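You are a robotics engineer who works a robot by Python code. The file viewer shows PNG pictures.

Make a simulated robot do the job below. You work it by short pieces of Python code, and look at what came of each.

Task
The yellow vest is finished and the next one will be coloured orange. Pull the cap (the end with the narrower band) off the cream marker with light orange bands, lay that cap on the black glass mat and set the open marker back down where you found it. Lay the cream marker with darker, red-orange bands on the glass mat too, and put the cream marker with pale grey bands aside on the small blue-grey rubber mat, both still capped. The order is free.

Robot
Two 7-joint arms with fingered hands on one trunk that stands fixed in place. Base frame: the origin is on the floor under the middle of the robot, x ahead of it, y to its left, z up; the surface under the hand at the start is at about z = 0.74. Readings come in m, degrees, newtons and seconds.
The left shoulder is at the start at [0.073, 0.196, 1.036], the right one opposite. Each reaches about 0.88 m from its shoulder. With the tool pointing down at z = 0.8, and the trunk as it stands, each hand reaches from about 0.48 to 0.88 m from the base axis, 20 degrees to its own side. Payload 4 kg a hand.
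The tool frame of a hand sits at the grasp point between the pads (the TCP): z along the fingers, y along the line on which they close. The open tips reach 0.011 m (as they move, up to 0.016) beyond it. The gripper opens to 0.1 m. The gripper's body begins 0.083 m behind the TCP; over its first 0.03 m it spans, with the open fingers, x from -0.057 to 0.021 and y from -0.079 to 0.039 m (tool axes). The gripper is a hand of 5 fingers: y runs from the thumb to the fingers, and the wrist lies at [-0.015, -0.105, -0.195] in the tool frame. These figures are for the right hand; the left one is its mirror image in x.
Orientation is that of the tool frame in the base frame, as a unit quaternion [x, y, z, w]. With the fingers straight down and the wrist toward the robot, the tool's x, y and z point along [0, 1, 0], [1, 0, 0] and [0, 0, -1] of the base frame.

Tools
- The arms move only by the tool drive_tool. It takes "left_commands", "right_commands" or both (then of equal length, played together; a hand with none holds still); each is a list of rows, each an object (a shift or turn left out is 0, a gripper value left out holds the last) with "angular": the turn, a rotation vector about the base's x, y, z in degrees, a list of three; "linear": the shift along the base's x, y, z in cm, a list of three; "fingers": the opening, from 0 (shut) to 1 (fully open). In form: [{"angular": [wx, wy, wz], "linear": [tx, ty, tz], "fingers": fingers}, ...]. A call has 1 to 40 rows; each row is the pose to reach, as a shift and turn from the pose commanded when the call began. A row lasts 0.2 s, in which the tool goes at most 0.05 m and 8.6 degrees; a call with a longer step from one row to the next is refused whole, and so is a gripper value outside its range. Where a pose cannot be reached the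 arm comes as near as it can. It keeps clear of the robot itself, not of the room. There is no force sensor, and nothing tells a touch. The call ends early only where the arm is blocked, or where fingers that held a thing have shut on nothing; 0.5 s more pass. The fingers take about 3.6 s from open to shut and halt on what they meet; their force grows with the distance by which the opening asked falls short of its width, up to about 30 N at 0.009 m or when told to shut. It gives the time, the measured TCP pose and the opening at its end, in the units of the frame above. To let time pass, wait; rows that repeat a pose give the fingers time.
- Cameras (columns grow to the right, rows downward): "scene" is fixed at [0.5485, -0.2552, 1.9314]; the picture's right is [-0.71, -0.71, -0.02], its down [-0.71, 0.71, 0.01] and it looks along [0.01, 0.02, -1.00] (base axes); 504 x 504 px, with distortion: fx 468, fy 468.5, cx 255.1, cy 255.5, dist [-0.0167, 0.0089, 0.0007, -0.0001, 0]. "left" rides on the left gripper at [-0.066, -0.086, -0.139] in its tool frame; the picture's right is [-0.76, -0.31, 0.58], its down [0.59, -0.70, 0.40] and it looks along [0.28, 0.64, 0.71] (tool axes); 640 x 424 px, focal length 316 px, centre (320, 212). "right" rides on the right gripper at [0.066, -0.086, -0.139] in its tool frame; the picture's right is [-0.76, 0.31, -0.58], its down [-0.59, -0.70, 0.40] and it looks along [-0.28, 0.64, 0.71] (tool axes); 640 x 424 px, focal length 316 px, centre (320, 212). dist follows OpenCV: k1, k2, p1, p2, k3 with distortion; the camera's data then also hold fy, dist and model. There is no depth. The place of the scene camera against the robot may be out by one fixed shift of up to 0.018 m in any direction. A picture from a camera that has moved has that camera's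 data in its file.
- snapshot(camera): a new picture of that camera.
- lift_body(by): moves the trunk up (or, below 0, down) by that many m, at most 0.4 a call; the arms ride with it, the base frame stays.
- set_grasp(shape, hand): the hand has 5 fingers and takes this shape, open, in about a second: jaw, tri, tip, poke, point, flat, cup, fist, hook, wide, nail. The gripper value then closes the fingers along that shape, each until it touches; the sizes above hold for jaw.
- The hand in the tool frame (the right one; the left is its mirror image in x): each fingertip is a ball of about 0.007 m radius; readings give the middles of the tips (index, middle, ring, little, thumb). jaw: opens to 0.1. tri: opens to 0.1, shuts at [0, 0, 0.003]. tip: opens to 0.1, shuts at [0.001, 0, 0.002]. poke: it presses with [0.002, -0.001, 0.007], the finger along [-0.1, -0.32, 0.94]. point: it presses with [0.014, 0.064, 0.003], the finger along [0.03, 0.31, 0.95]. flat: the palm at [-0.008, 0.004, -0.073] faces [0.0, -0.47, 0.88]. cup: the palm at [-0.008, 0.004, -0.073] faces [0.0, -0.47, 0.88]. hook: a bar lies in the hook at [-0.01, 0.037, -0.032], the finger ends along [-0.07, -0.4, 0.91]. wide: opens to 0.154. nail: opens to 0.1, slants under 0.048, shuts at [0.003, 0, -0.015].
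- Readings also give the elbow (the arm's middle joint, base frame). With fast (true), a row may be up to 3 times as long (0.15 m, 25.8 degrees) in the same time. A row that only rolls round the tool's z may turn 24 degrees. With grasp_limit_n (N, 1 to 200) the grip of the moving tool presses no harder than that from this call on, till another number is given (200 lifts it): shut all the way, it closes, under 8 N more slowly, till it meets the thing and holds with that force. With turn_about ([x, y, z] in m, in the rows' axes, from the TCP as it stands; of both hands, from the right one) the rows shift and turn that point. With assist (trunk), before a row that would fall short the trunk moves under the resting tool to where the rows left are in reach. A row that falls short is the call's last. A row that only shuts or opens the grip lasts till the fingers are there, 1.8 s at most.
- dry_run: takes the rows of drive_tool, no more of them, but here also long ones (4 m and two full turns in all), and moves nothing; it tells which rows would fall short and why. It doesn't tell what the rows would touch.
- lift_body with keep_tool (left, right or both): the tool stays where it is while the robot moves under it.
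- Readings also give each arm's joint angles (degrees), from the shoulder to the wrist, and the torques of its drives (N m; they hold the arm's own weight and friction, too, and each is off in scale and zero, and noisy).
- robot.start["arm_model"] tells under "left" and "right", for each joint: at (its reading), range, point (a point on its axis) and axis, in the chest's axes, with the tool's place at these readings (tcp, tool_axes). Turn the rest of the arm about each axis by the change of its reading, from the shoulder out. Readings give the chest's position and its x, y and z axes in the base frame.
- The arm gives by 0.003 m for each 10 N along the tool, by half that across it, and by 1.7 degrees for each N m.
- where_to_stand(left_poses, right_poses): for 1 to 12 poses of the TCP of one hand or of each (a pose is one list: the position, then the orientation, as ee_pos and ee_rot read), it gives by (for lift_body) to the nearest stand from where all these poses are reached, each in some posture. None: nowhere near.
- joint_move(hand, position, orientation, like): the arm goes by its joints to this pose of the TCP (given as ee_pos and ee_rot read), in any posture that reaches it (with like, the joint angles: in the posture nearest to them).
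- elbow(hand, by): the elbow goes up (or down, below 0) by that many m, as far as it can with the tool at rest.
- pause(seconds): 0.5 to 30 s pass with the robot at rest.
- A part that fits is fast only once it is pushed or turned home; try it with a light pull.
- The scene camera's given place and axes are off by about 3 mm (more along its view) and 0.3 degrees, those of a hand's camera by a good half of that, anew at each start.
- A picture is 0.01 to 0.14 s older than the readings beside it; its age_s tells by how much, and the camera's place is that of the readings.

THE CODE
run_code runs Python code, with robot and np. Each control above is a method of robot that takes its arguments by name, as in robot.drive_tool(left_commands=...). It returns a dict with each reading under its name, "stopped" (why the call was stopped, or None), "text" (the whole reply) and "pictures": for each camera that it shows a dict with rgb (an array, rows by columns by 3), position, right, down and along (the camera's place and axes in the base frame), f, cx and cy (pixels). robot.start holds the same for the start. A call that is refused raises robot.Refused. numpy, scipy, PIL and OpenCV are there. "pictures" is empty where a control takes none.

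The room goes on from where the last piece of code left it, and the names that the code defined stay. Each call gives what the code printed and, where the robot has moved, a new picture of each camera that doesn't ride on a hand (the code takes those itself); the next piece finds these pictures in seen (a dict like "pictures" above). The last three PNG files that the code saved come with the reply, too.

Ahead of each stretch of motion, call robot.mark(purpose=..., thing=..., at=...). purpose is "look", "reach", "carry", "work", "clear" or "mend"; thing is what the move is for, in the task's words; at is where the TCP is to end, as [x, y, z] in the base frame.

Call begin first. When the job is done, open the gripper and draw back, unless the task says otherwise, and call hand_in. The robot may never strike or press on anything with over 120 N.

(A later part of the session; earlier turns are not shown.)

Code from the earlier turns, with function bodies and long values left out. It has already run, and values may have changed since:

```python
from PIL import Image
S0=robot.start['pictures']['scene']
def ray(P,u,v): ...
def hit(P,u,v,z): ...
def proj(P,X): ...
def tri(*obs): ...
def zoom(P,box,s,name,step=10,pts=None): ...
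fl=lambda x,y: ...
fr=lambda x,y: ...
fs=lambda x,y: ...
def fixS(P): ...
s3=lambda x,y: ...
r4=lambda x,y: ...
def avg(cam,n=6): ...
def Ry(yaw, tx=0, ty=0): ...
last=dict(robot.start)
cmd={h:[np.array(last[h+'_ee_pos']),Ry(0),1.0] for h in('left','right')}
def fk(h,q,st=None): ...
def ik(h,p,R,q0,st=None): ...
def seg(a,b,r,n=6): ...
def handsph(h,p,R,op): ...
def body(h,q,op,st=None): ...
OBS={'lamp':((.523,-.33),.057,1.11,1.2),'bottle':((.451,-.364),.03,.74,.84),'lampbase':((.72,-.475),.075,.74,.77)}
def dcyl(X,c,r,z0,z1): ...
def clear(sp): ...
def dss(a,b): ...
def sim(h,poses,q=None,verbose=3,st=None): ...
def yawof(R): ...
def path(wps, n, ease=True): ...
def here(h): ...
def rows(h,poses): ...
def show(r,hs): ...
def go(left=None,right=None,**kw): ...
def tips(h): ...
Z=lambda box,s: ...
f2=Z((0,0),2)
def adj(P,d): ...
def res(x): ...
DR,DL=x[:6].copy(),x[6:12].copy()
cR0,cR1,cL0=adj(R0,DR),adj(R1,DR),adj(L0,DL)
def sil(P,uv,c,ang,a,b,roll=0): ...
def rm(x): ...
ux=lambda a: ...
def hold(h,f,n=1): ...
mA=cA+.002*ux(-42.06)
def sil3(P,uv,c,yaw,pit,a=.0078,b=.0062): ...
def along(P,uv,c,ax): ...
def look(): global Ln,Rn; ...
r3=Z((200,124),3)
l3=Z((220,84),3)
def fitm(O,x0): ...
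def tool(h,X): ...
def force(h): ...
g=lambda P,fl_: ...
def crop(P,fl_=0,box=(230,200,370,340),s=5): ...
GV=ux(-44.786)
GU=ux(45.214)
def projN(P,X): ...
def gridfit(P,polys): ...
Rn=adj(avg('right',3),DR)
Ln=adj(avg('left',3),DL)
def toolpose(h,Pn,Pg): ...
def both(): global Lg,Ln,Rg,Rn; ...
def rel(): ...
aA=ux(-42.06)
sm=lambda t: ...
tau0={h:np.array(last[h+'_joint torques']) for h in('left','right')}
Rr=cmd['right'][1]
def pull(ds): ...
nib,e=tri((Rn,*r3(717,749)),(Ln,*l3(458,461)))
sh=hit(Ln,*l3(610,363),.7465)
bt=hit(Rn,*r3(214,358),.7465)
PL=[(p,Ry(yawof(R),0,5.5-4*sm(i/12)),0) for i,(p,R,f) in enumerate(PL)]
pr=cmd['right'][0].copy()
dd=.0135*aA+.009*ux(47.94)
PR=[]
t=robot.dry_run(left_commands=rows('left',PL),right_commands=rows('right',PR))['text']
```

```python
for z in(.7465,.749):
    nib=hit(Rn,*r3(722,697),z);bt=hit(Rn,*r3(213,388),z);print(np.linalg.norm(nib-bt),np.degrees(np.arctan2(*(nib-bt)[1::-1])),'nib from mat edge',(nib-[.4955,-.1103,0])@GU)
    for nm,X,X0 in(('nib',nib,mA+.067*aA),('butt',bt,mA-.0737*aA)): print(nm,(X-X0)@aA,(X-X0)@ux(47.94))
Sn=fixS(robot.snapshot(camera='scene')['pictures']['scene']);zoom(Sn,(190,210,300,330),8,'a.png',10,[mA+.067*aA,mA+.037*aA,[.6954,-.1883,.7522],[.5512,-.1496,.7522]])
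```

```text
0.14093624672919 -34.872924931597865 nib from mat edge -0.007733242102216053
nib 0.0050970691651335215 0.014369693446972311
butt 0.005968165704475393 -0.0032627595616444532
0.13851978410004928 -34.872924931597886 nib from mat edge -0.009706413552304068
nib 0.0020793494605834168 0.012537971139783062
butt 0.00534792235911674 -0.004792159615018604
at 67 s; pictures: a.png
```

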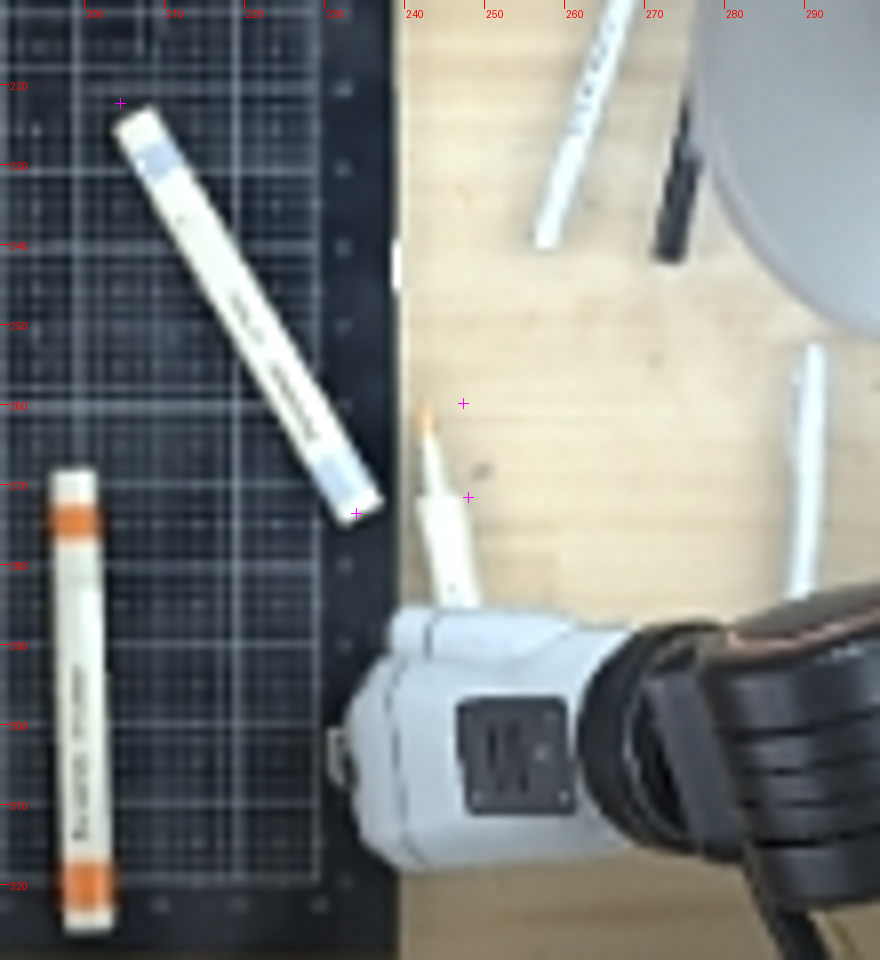

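```python
pr=cmd['right'][0].copy();pl=cmd['left'][0].copy();dd=-.002*aA-.0005*ux(47.94)
PR=[(pr+dd*s_+[0,0,z],Ry(51.44-7*s_),f) for s_,z,f in [(.2,.001,0),(.6,.0012,0),(.9,.001,0),(1,.0004,0),(1,.0004,.1),(1,.0004,.15),(1,.0006,.2),(1,.001,.22),(1,.002,.22)]]
PL=[(pl+[0,0,z],cmd['left'][1],f) for z,f in [(0,.1),(0,.14),(0,.18),(0,.22),(0,.26),(.001,.3),(.003,.32),(.007,.34),(.012,.36)]]
robot.mark(purpose='clear',thing='cap and open marker with light orange bands',at=[.55,.17,.90])
r=go(left=PL,right=PR)
mG=np.array([.6233,-.169,.7522]);gG=mG-.001*ux(75)
PL=path([here('left'),[.3,.63,.02,.815,-88,.5],[1,.55,.17,.90,-55,1]],16)
h=here('right')
PR=path([h,[.22,h[1]+.003,h[2]-.001,.782,46,.23],[.55,.55,-.148,.80,62,.27],[.88,gG[0]-.002,gG[1],.786,74.5,.28],[1,gG[0],gG[1],.776,75,.28]],16)
sim('right',PR,verbose=0)
t=robot.dry_run(left_commands=rows('left',PL),right_commands=rows('right',PR))['text'];print(t[:100])
if t.startswith('every') and last['right_gripper_width']>.018:
    robot.mark(purpose='reach',thing='cream marker with pale grey bands',at=[float(gG[0]),float(gG[1]),.758])
    r=go(left=PL,right=PR)
Rn=adj(avg('right',2),DR);zoom(Rn,(100,60,500,424),3,'r.png',10,[mG,[.6954,-.1883,.7522],[.5512,-.1496,.7522]])
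Ln=adj(avg('left',2),DL);zoom(Ln,(0,0,640,424),2,'l.png',20)
```

```text
stopped None clock 69.3 chest [0.0535, -0.0002, 1.0384]
left pos [0.6356, 0.0087, 0.7703] err [ 0.0006  0.0007 -0.0009] roterr [-0.11  0.12 -0.23] w 0.035
  tips [[-0.0086, 0.0252, 0.0043], [0.0087, 0.0251, 0.0042], [0.025, -0.0161, -0.0411], [0.0331, -0.0155, -0.0498], [0.0, -0.0264, 0.0038]]
  q [90.1, 24.3, -84.3, 68.0, 109.5, -62.9, -54.8] tau [22.25, -0.36, 8.17, 1.35, 0.68, 0.41, 0.07] elbow [0.3924, 0.3126, 0.9795]
right pos [0.4659, -0.1225, 0.7523] err [ 0.0019 -0.     -0.0012] roterr [ 0.11 -0.04 -0.09] w 0.0223
  tips [[0.0092, 0.0162, 0.0036], [-0.0096, 0.0184, 0.003], [-0.0233, -0.0192, -0.0534], [-0.0321, -0.018, -0.063], [-0.0004, -0.0172, 0.0026]]
  q [62.5, 60.0, -63.8, 129.2, 57.9, -60.6, 22.6] tau [12.0, 3.9, 8.23, 1.77, -0.14, 0.47, -0.07] elbow [0.2344, -0.4805, 0.9275]
{'lamp': 0.055, 'bottle': 0.055, 'lampbase': 0.191, 'rod': 0.141, 'rack': 0.201}
every row is in reach
left fingertips at the last pose, as now bent (base frame): [[0.556, 0.145, 0.
stopped None clock 73.0 chest [0.055, -0.0001, 1.0359]
left pos [0.549, 0.1722, 0.9003] err [-0.001   0.0022  0.0003] roterr [-0.01 -0.36 -0.09] w 0.0989
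  tips [[-0.0087, 0.0532, 0.0002], [0.0079, 0.0557, 0.0035], [0.025, -0.0161, -0.0411], [0.0331, -0.0155, -0.0498], [0.0, -0.057, 0.0028]]
  q [106.4, 60.7, -86.9, 108.4, 100.0, -59.9, -8.0] tau [14.79, -1.44, 8.69, -0.23, 0.25, 0.71, 0.04] elbow [0.2687, 0.4828, 1.0567]
right pos [0.6221, -0.1709, 0.7737] err [-0.0009 -0.0009 -0.0023] roterr [ 0.    0.   -0.29] w 0.0265
  tips [[0.0087, 0.0212, 0.004], [-0.0089, 0.021, 0.0047], [-0.0226, -0.0162, -0.0418], [-0.0332, -0.0164, -0.0477], [-0.0004, -0.0226, 0.0029]]
  q [75.6, 43.2, -60.1, 79.8, 96.3, -71.9, -46.8] tau [18.17, 2.99, 9.04, 2.1, 0.54, 0.49, 0.03] elbow [0.3221, -0.4115, 0.9342]
at 73 s; pictures: scene, r.png, l.png
```

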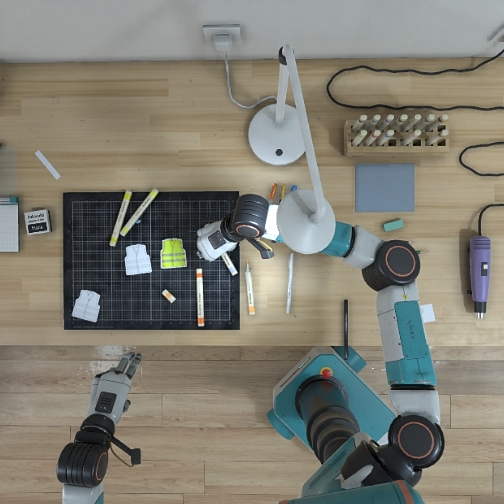

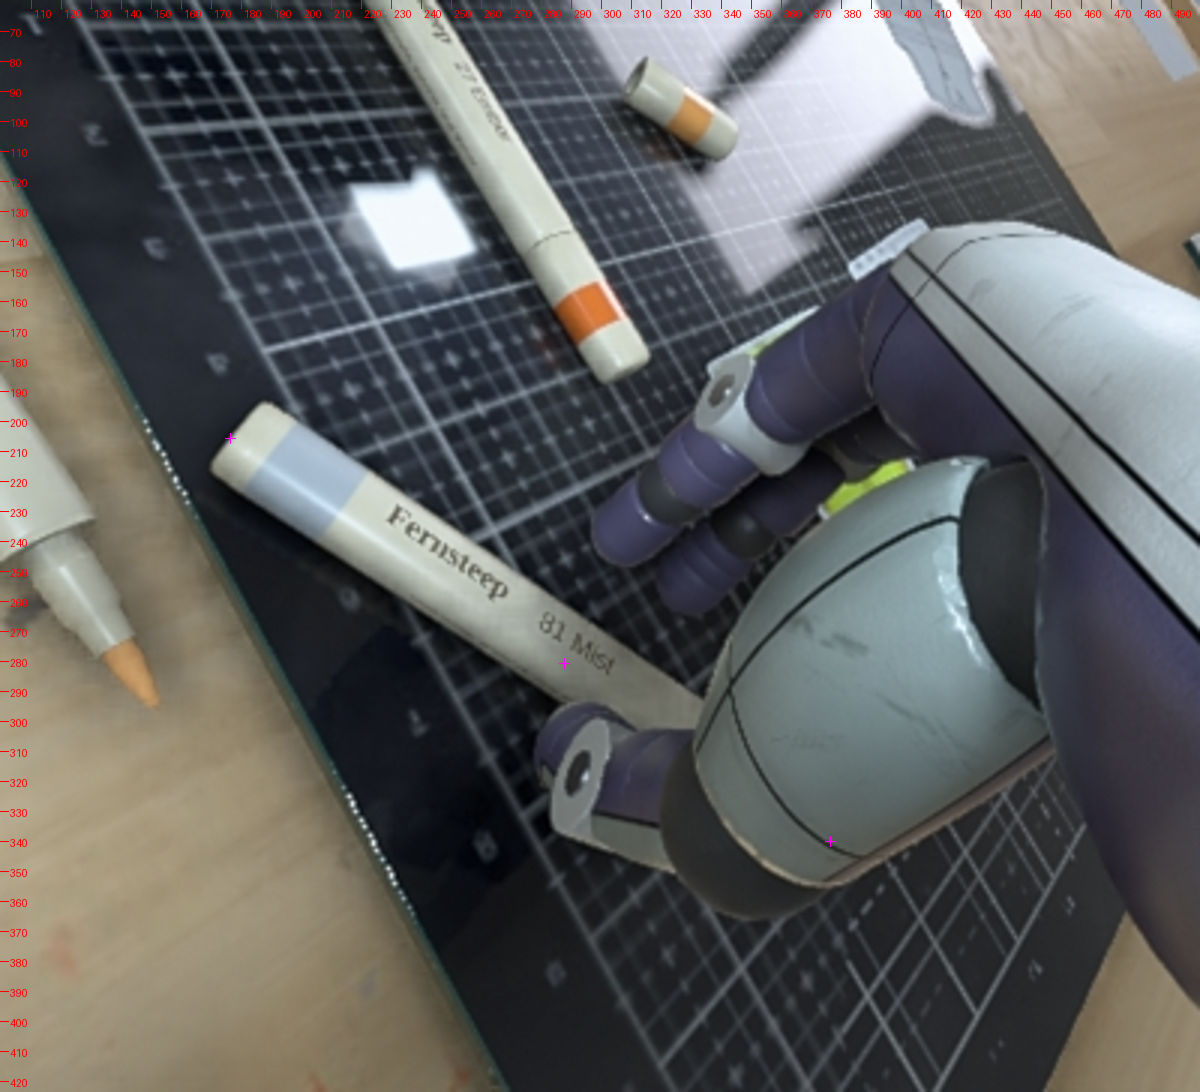

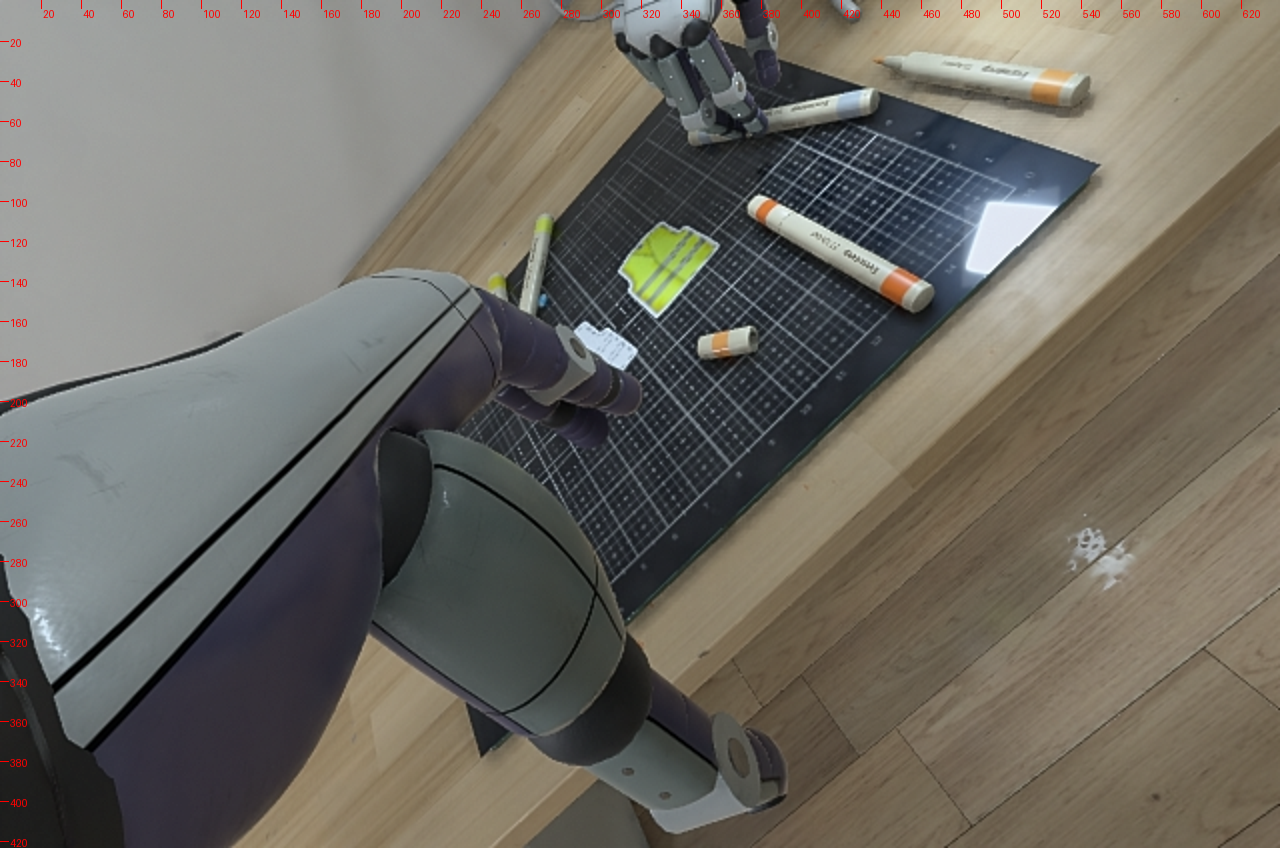

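```python
P=path([here('right'),[1,gG[0]+.001,gG[1]+.0005,.7582,75,.26]],4)
r=go(right=P+[(P[-1][0],P[-1][1],0)],grasp_limit_n=8)
Rn=adj(avg('right',2),DR);zoom(Rn,(140,150,440,380),4,'r.png',10,[mG,[.6954,-.1883,.7522],[.5512,-.1496,.7522]])
h=here('right')
PC=path([h,[.1,h[1]-.004,h[2],.782,74.5,0],[.3,.52,-.185,.803,58,0],[.48,.42,-.26,.855,36,0],[.64,.385,-.39,.862,15,0],[.82,.41,-.515,.83,-3,0],[1,.437,-.571,.775,-9,0]],24)
sim('right',PC,verbose=3)
print([round(min(dcyl(p+R@np.array([x,0,.003]),*OBS['bottle'])-.008 for x in np.linspace(-.075,.075,9)),3) for p,R,f in PC])
print(max(np.linalg.norm(a[0]-b[0]) for a,b in zip(PC,PC[1:])),robot.dry_run(right_commands=rows('right',PC))['text'][:200])
```

```text
stopped None clock 75.4 chest [0.0546, 0.0, 1.0359]
right pos [0.6239, -0.1697, 0.759] err [-0.0001 -0.0002  0.0008] roterr [ 0.    0.   -0.17] w 0.0083
  tips [[0.0082, 0.0105, 0.0033], [-0.0088, 0.0104, 0.004], [-0.0239, -0.0179, -0.0459], [-0.0321, -0.017, -0.0544], [-0.0004, -0.0148, 0.0034]]
  q [74.2, 42.5, -60.3, 79.0, 95.6, -70.7, -47.7] tau [16.46, 2.91, 7.64, 1.68, 0.31, 0.37, -0.03] elbow [0.3226, -0.41, 0.9283]
0 [ 0.624 -0.169  0.764] [ 75.  43. -60.  79.  96. -71. -48.] e0.00 elb [ 0.32 -0.41  0.93] lamp 0.096 bot 0.048
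3 [ 0.619 -0.17   0.784] [ 76.  44. -60.  82.  96. -72. -45.] e0.00 elb [ 0.32 -0.41  0.94] lamp 0.076 bot 0.060
6 [ 0.556 -0.178  0.796] [ 72.  56. -59. 103.  91. -66. -25.] e0.00 elb [ 0.27 -0.46  0.94] lamp 0.057 bot 0.081
9 [ 0.464 -0.214  0.832] [ 69.  75. -56. 128.  84. -60.   3.] e0.00 elb [ 0.18 -0.52  0.99] lamp 0.044 bot 0.082
12 [ 0.398 -0.316  0.86 ] [ 70. 103. -58. 137.  88. -50.  13.] e0.00 elb [ 0.04 -0.54  1.07] lamp 0.108 bot 0.009
15 [ 0.391 -0.445  0.855] [ 70. 115. -66. 127.  91. -43.  11.] e0.00 elb [-0.02 -0.52  1.1 ] lamp 0.163 bot 0.051
18 [ 0.414 -0.527  0.823] [ 68. 111. -70. 114.  88. -39.  13.] e0.00 elb [-0.   -0.53  1.09] lamp 0.190 bot 0.118
21 [ 0.43  -0.563  0.791] [ 66. 107. -73. 106.  86. -36.  14.] e0.00 elb [ 0.02 -0.53  1.08] lamp 0.214 bot 0.119
23 [ 0.437 -0.571  0.775] [ 66. 105. -74. 103.  85. -34.  14.] e0.00 elb [ 0.03 -0.54  1.07] lamp 0.224 bot 0.111
{'lamp': 0.044, 'bottle': 0.009, 'lampbase': 0.178, 'rod': 0.128, 'rack': 0.018}
[np.float64(0.198), np.float64(0.198), np.float64(0.198), np.float64(0.197), np.float64(0.194), np.float64(0.188), np.float64(0.175), np.float64(0.156), np.float64(0.127), np.float64(0.082), np.float64(0.035), np.float64(0.005), np.float64(0.009), np.float64(0.028), np.float64(0.039), np.float64(0.033), np.float64(0.03), np.float64(0.042), np.float64(0.056), np.float64(0.069), np.float64(0.079), np.float64(0.087), np.float64(0.092), np.float64(0.095)]
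0.04904000794825078 every row is in reach
right fingertips at the last pose, as now bent (base frame): [[0.449, -0.565, 0.771], [0.446, -0.582, 0.77], [0.416, -0.591, 0.82], [0.416, -0.6, 0.828], [0.423, -0.569, 0.771]]
at 75 s; pictures: scene, r.png
```

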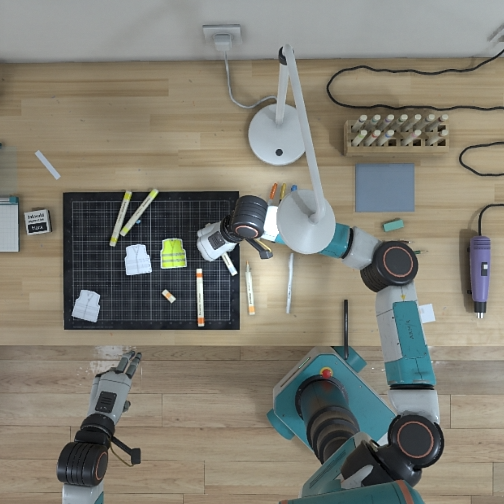

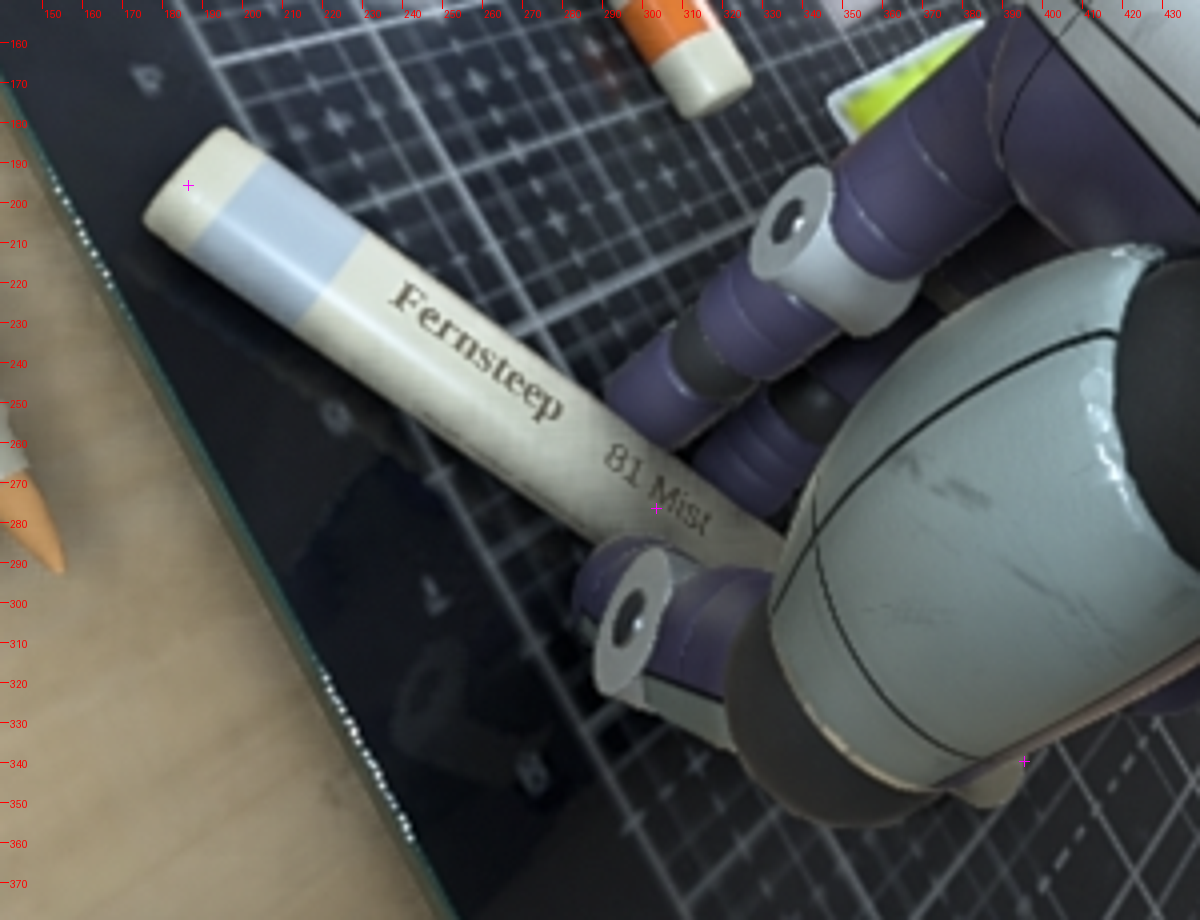

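```python
PC=path([h,[.1,h[1]-.004,h[2],.782,74.5,0],[.3,.52,-.185,.803,58,0],[.48,.415,-.26,.86,34,0],[.64,.385,-.39,.862,14,0],[.82,.41,-.515,.83,-3,0],[1,.437,-.571,.778,-9,0]],26)
robot.mark(purpose='carry',thing='cream marker with pale grey bands',at=[.44,-.572,.756])
r=go(right=PC)
Rn=adj(avg('right',2),DR)
RM=[[.5323,-.5631,.745],[.4289,-.6674,.745],[.3427,-.5825,.745],[.4472,-.4769,.745]]
zoom(Rn,(0,0,640,424),2,'r.png',20,RM)
```

```text
stopped None clock 81.1 chest [0.0537, -0.0002, 1.0391]
right pos [0.4388, -0.5718, 0.7763] err [ 0.0018 -0.0008 -0.0017] roterr [-0.09 -0.07  0.24] w 0.0081
  tips [[0.0082, 0.0105, 0.0033], [-0.0088, 0.0104, 0.004], [-0.0224, -0.0189, -0.0554], [-0.0321, -0.0173, -0.063], [0.0006, -0.0156, 0.003]]
  q [62.2, 104.4, -71.8, 103.0, 85.8, -33.2, 13.8] tau [4.54, 9.9, 9.72, -0.53, -0.17, 0.71, 0.06] elbow [0.0336, -0.5362, 1.0784]
at 81 s; pictures: scene, r.png
```

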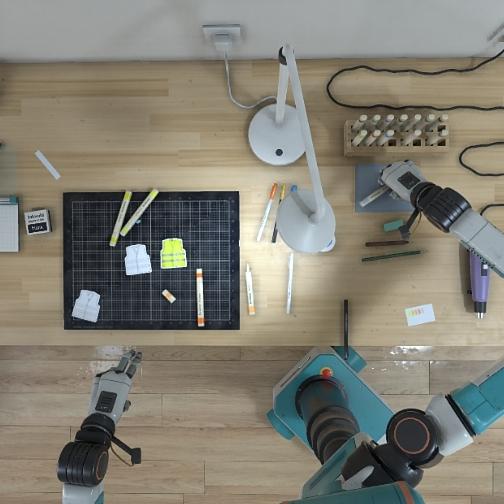

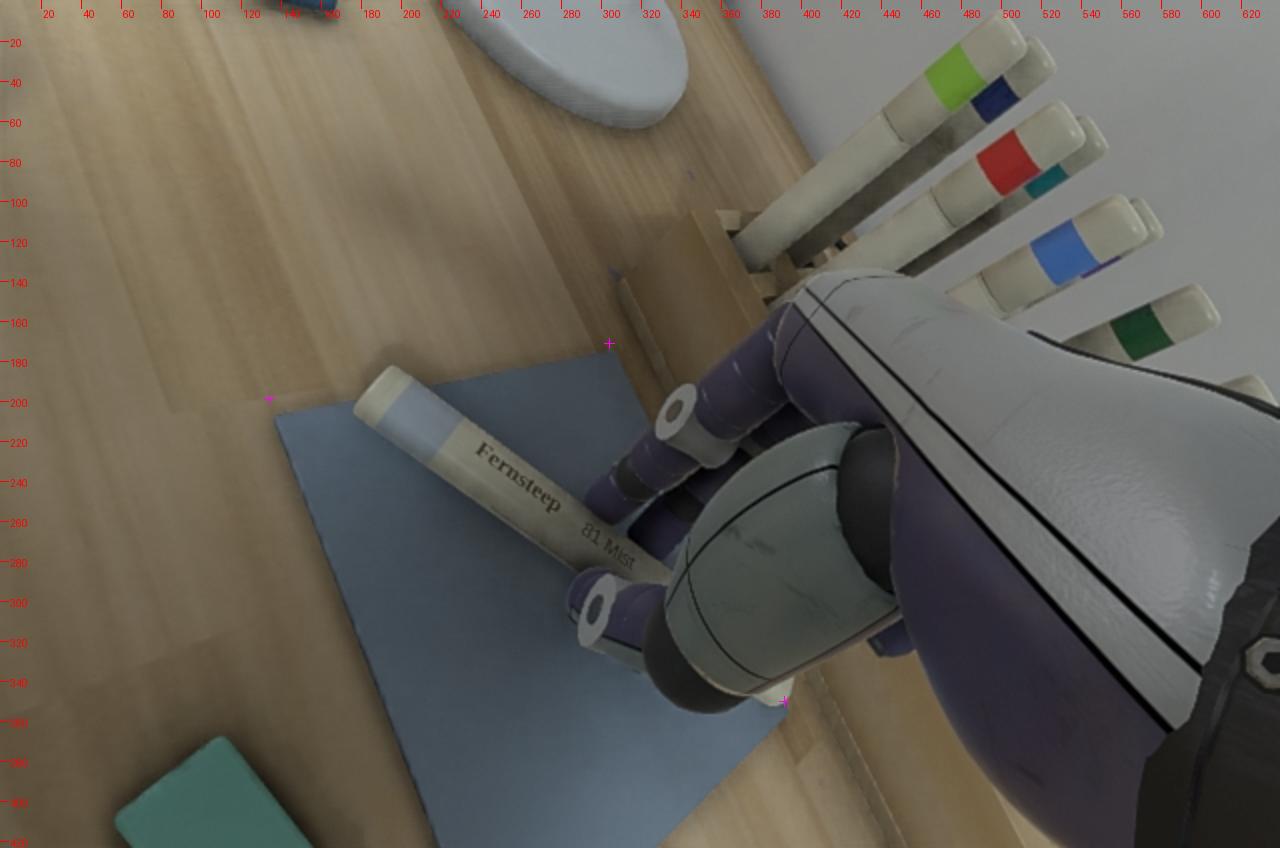

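```python
print(tri((Rn,137.5,209),(cR0,262.5,357)))
for z in(.743,):
    C=[hit(Rn,*f2(*q),z) for q in[(276,418),(615,350),(783,720),(660,847),(440,847)]];print(np.array(C))
    u=[c_@GU for c_ in C];v=[c_@GV for c_ in C];print(np.round(u,4),np.round(v,4))
    cen=GU*(u[0]+u[1]+u[2]+u[3])/4+GV*((v[0]+v[4])/2+v[1])/2;print('centre',cen)
zz=last['right_ee_pos'][2]-.003
b_=hit(Rn,*f2(372,388),zz);c_=hit(Rn,*f2(790,692),zz);print(b_,c_,(b_+c_)/2,np.linalg.norm(b_-c_),np.degrees(np.arctan2(*(b_-c_)[1::-1])))
zoom(Rn,(120,170,240,290),8,'r.png',10)
```

```text
(array([ 0.445 , -0.4803,  0.7406]), [np.float64(0.00021090095204352697), np.float64(0.00021090095204346718)])
[[ 0.4442 -0.4807  0.743 ]
 [ 0.5325 -0.5674  0.743 ]
 [ 0.4231 -0.6696  0.743 ]
 [ 0.3763 -0.6237  0.743 ]
 [ 0.3643 -0.5603  0.743 ]]
[-0.0283 -0.0276 -0.1772 -0.1776 -0.1411] [0.6539 0.7776 0.772  0.7064 0.6533]
centre [ 0.4356 -0.577   0.    ]
[ 0.4474 -0.4966  0.7733] [ 0.421  -0.6409  0.7733] [ 0.4342 -0.5688  0.7733] 0.14673607882841194 79.6553901265632
at 81 s; pictures: r.png
```

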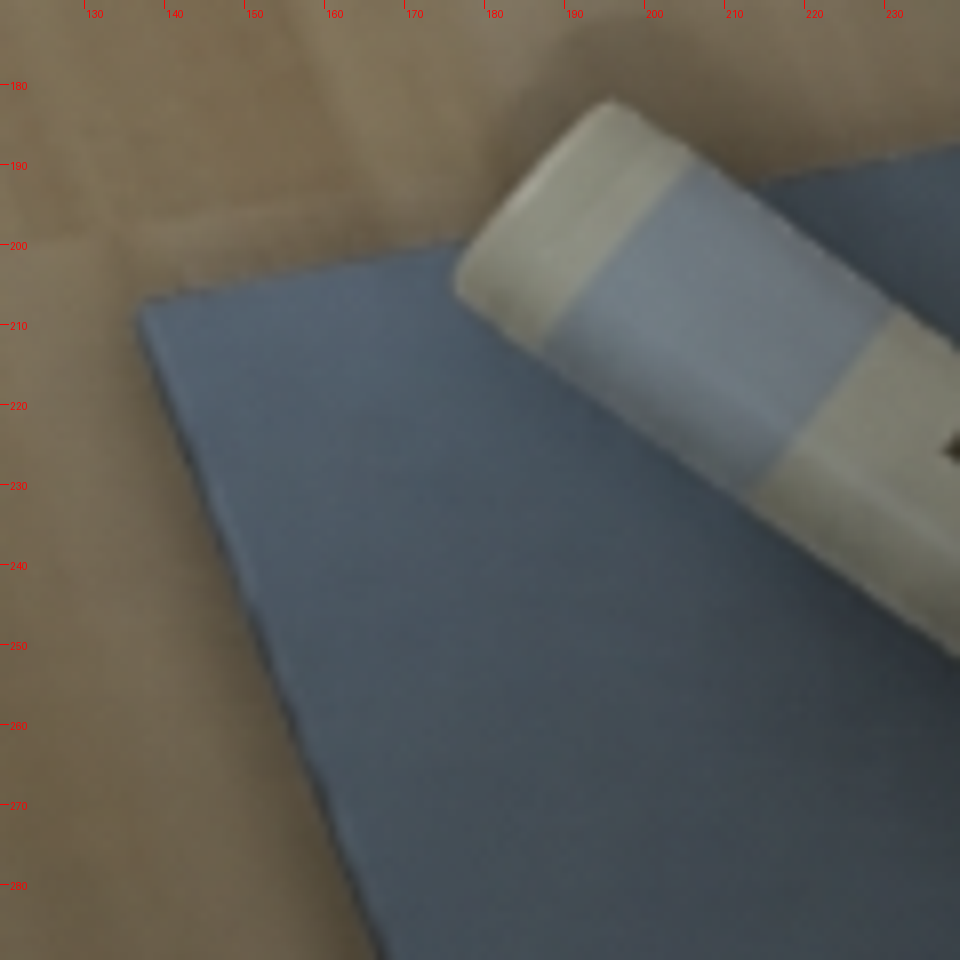

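```python
tau0['right']=np.array(last['right_joint torques'])
h=here('right')
r=go(right=path([h,[.6,h[1]+.0012,h[2]-.0075,.764,-7.2,0],[1,h[1]+.0012,h[2]-.008,.755,-7,0]],6));print(force('right'))
Rn=adj(avg('right',2),DR);zoom(Rn,(120,120,460,424),3,'r.png',20)
```

```text
stopped None clock 82.7 chest [0.0535, -0.0001, 1.0392]
right pos [0.439, -0.5788, 0.7553] err [0.0008 0.0002 0.0003] roterr [ 0.    0.   -0.13] w 0.0079
  tips [[0.0082, 0.0105, 0.0033], [-0.0088, 0.0104, 0.004], [-0.0224, -0.0189, -0.0554], [-0.0321, -0.0173, -0.063], [-0.0009, -0.0161, 0.0022]]
  q [61.3, 102.8, -73.9, 99.9, 89.2, -30.0, 8.1] tau [3.83, 9.09, 8.37, -0.54, 0.07, 0.29, -0.03] elbow [0.0395, -0.5321, 1.0719]
[-0.7  0.3 -2.5]
at 83 s; pictures: scene, r.png
```

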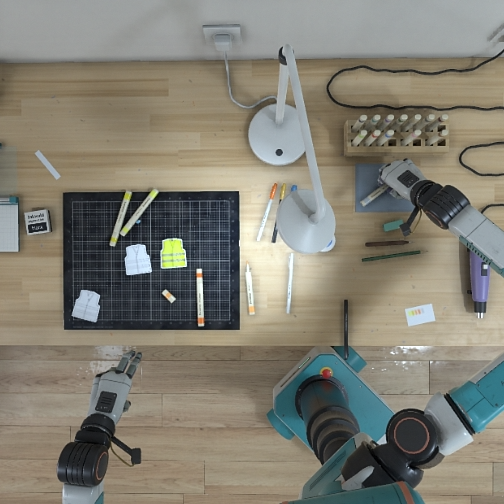

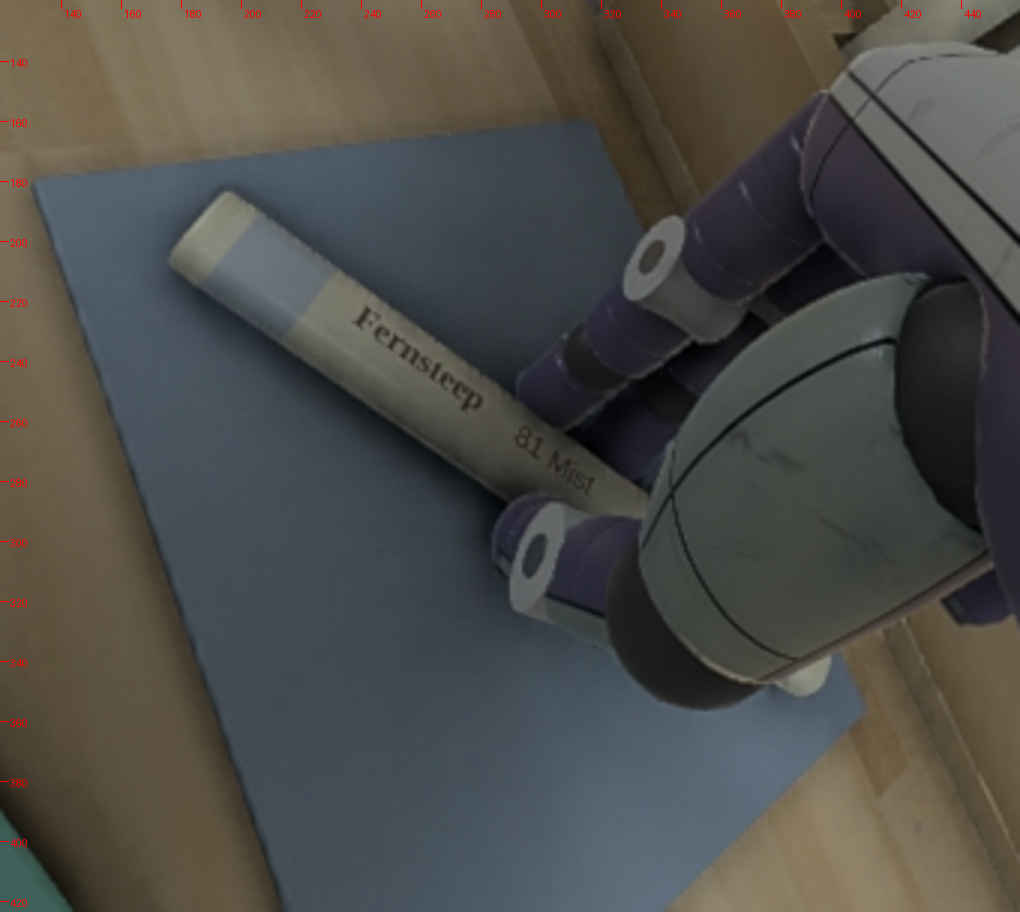

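```python
h=here('right');h[5]=.28
P=[(cmd['right'][0].copy(),cmd['right'][1],f) for f in(.1,.15,.2,.25,.28)]+path([h,[.3,h[1]-.004,h[2]+.004,.79,-7,.4],[1,.35,-.47,.92,0,1]],15)
sim('right',P,verbose=0)
t=robot.dry_run(right_commands=rows('right',P))['text'];print(t[:100])
if t.startswith('every'):
    robot.mark(purpose='clear',thing='cream marker with pale grey bands',at=[.35,-.47,.92])
    r=go(right=P)
Sn=fixS(avg('scene',3));zoom(Sn,(0,0,504,360),3,'a.png',20)
D=np.abs(Sn['rgb'].astype(int)-S0['rgb'].astype(int)).clip(0,127).astype(np.uint8)*2
Image.fromarray(D[:360]).resize((1008,720)).save('l.png')
Rn=adj(avg('right',2),DR);zoom(Rn,(0,0,640,424),2,'r.png',20)
```

```text
{'lamp': 0.16, 'bottle': 0.099, 'lampbase': 0.176, 'rod': 0.225, 'rack': -0.001}
every row is in reach
right fingertips at the last pose, as now bent (base frame): [[0.361, -0.462, 
stopped None clock 87.8 chest [0.0537, -0.0003, 1.0394]
right pos [0.3505, -0.4717, 0.9175] err [ 0.0005 -0.0017 -0.0025] roterr [-0.16  0.   -0.16] w 0.0975
  tips [[0.0089, 0.0541, 0.0008], [-0.0082, 0.0555, 0.0038], [-0.0247, -0.0161, -0.041], [-0.0333, -0.0161, -0.0494], [0.0001, -0.0562, 0.003]]
  q [71.6, 124.9, -60.1, 127.9, 100.6, -48.0, 9.0] tau [-0.26, 6.02, 8.28, -1.85, 0.03, 0.6, -0.04] elbow [-0.0723, -0.4925, 1.1318]
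at 88 s; pictures: scene, a.png, l.png, r.png
```

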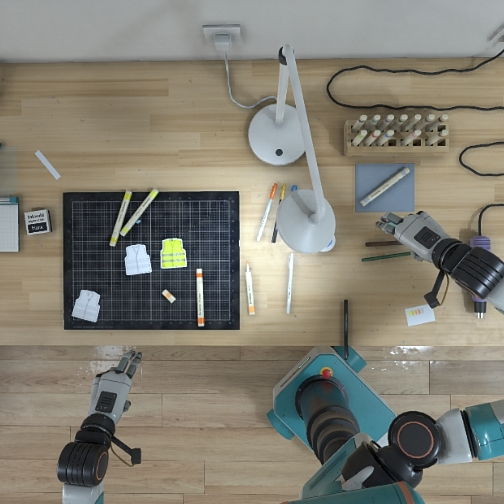

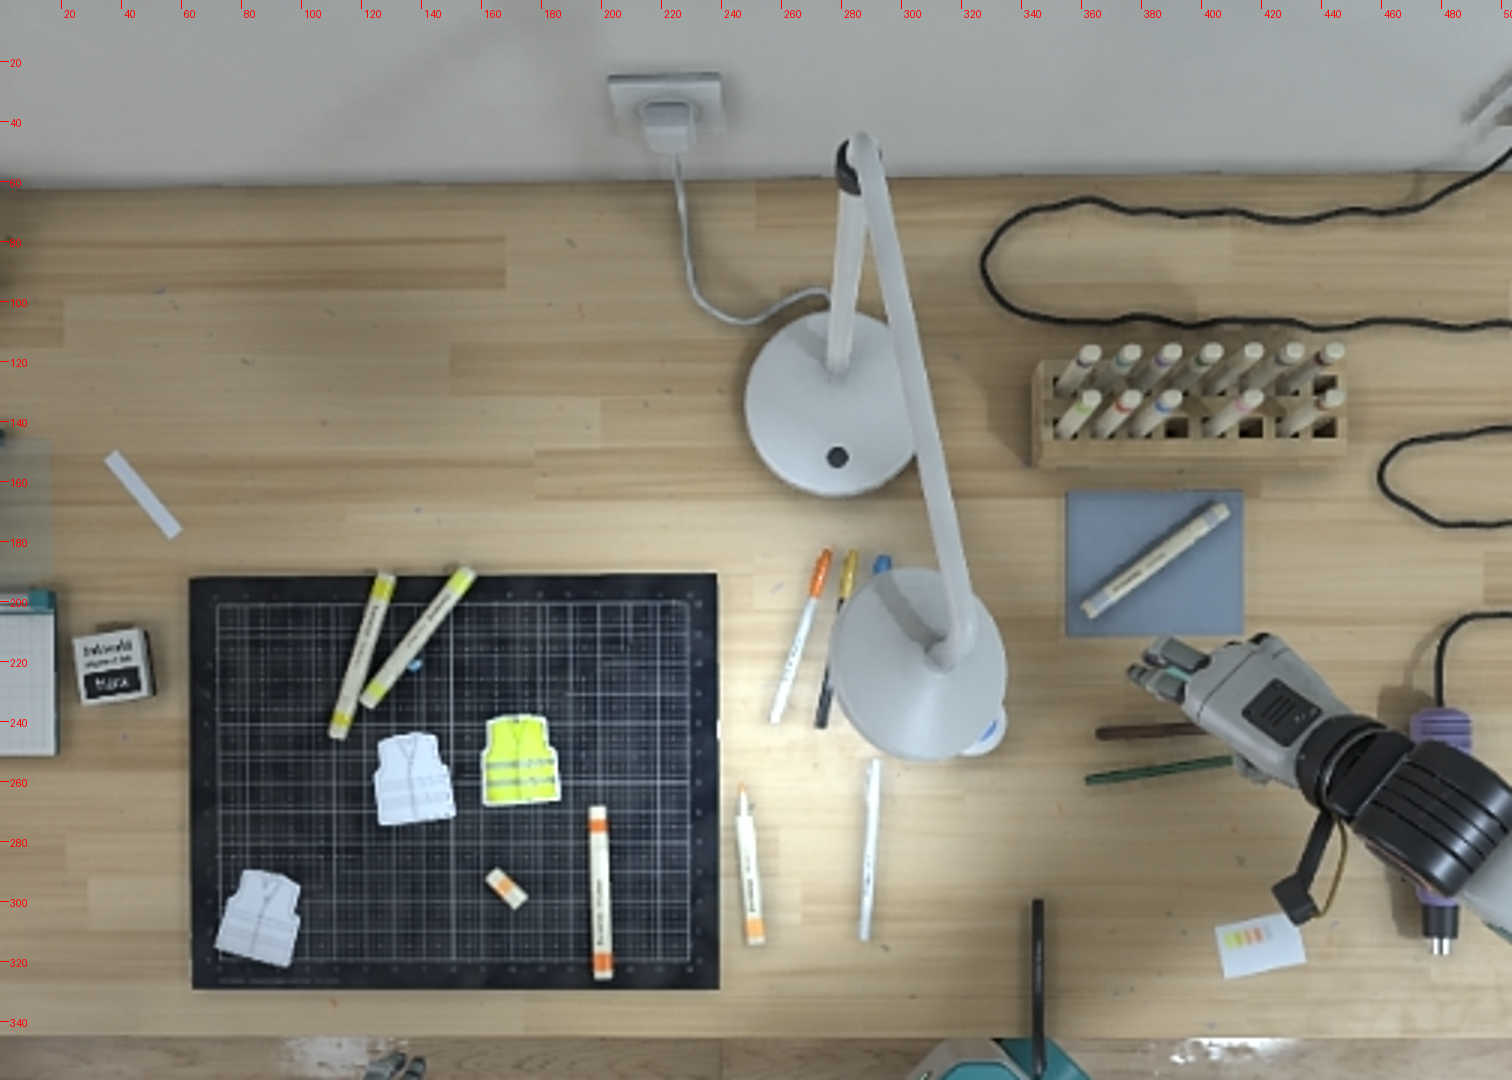

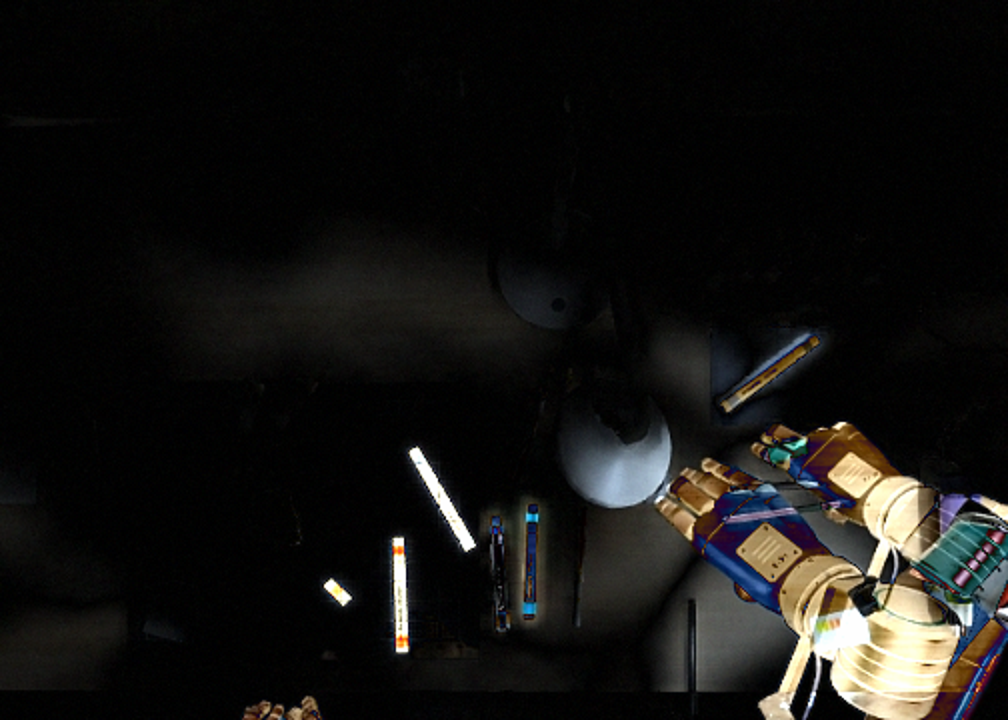

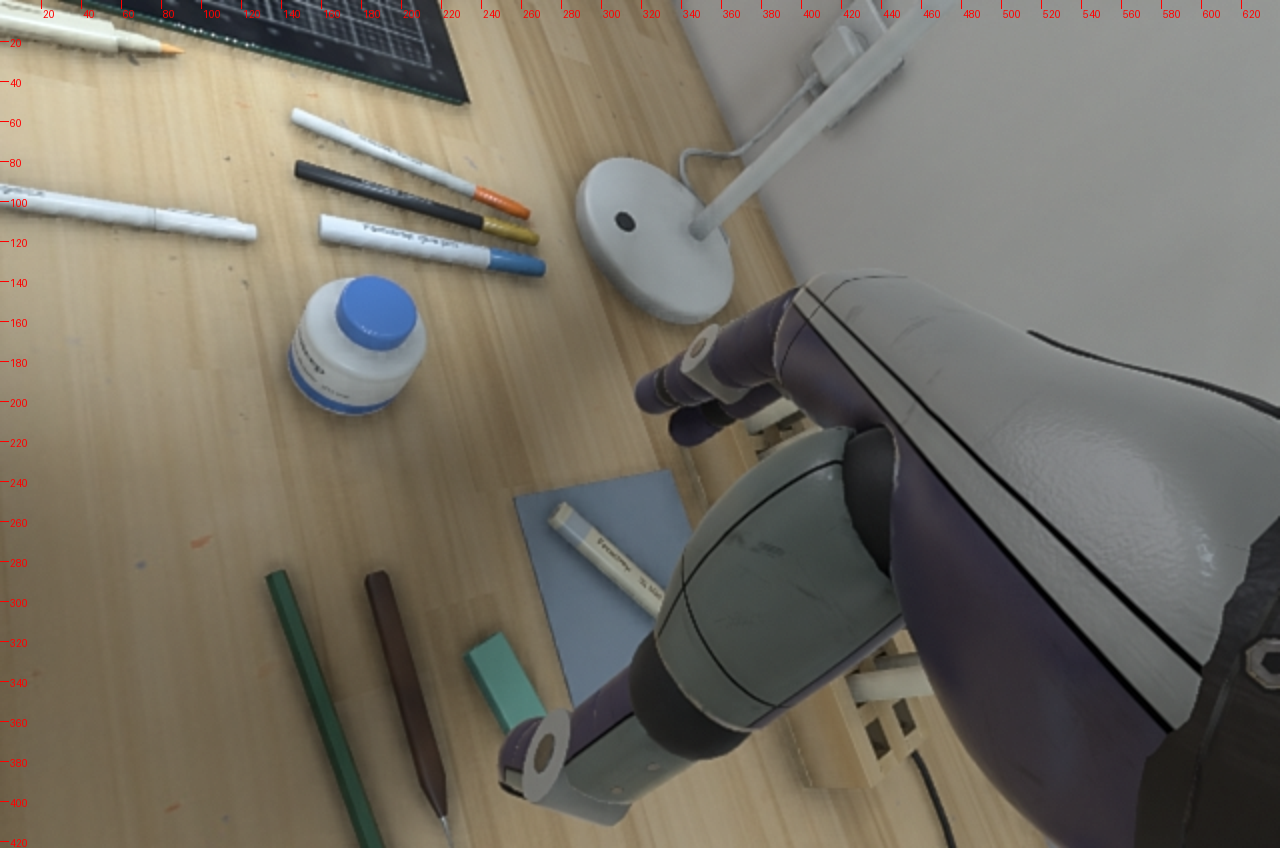

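Request:
hand_in()

```text
Handed in.
```

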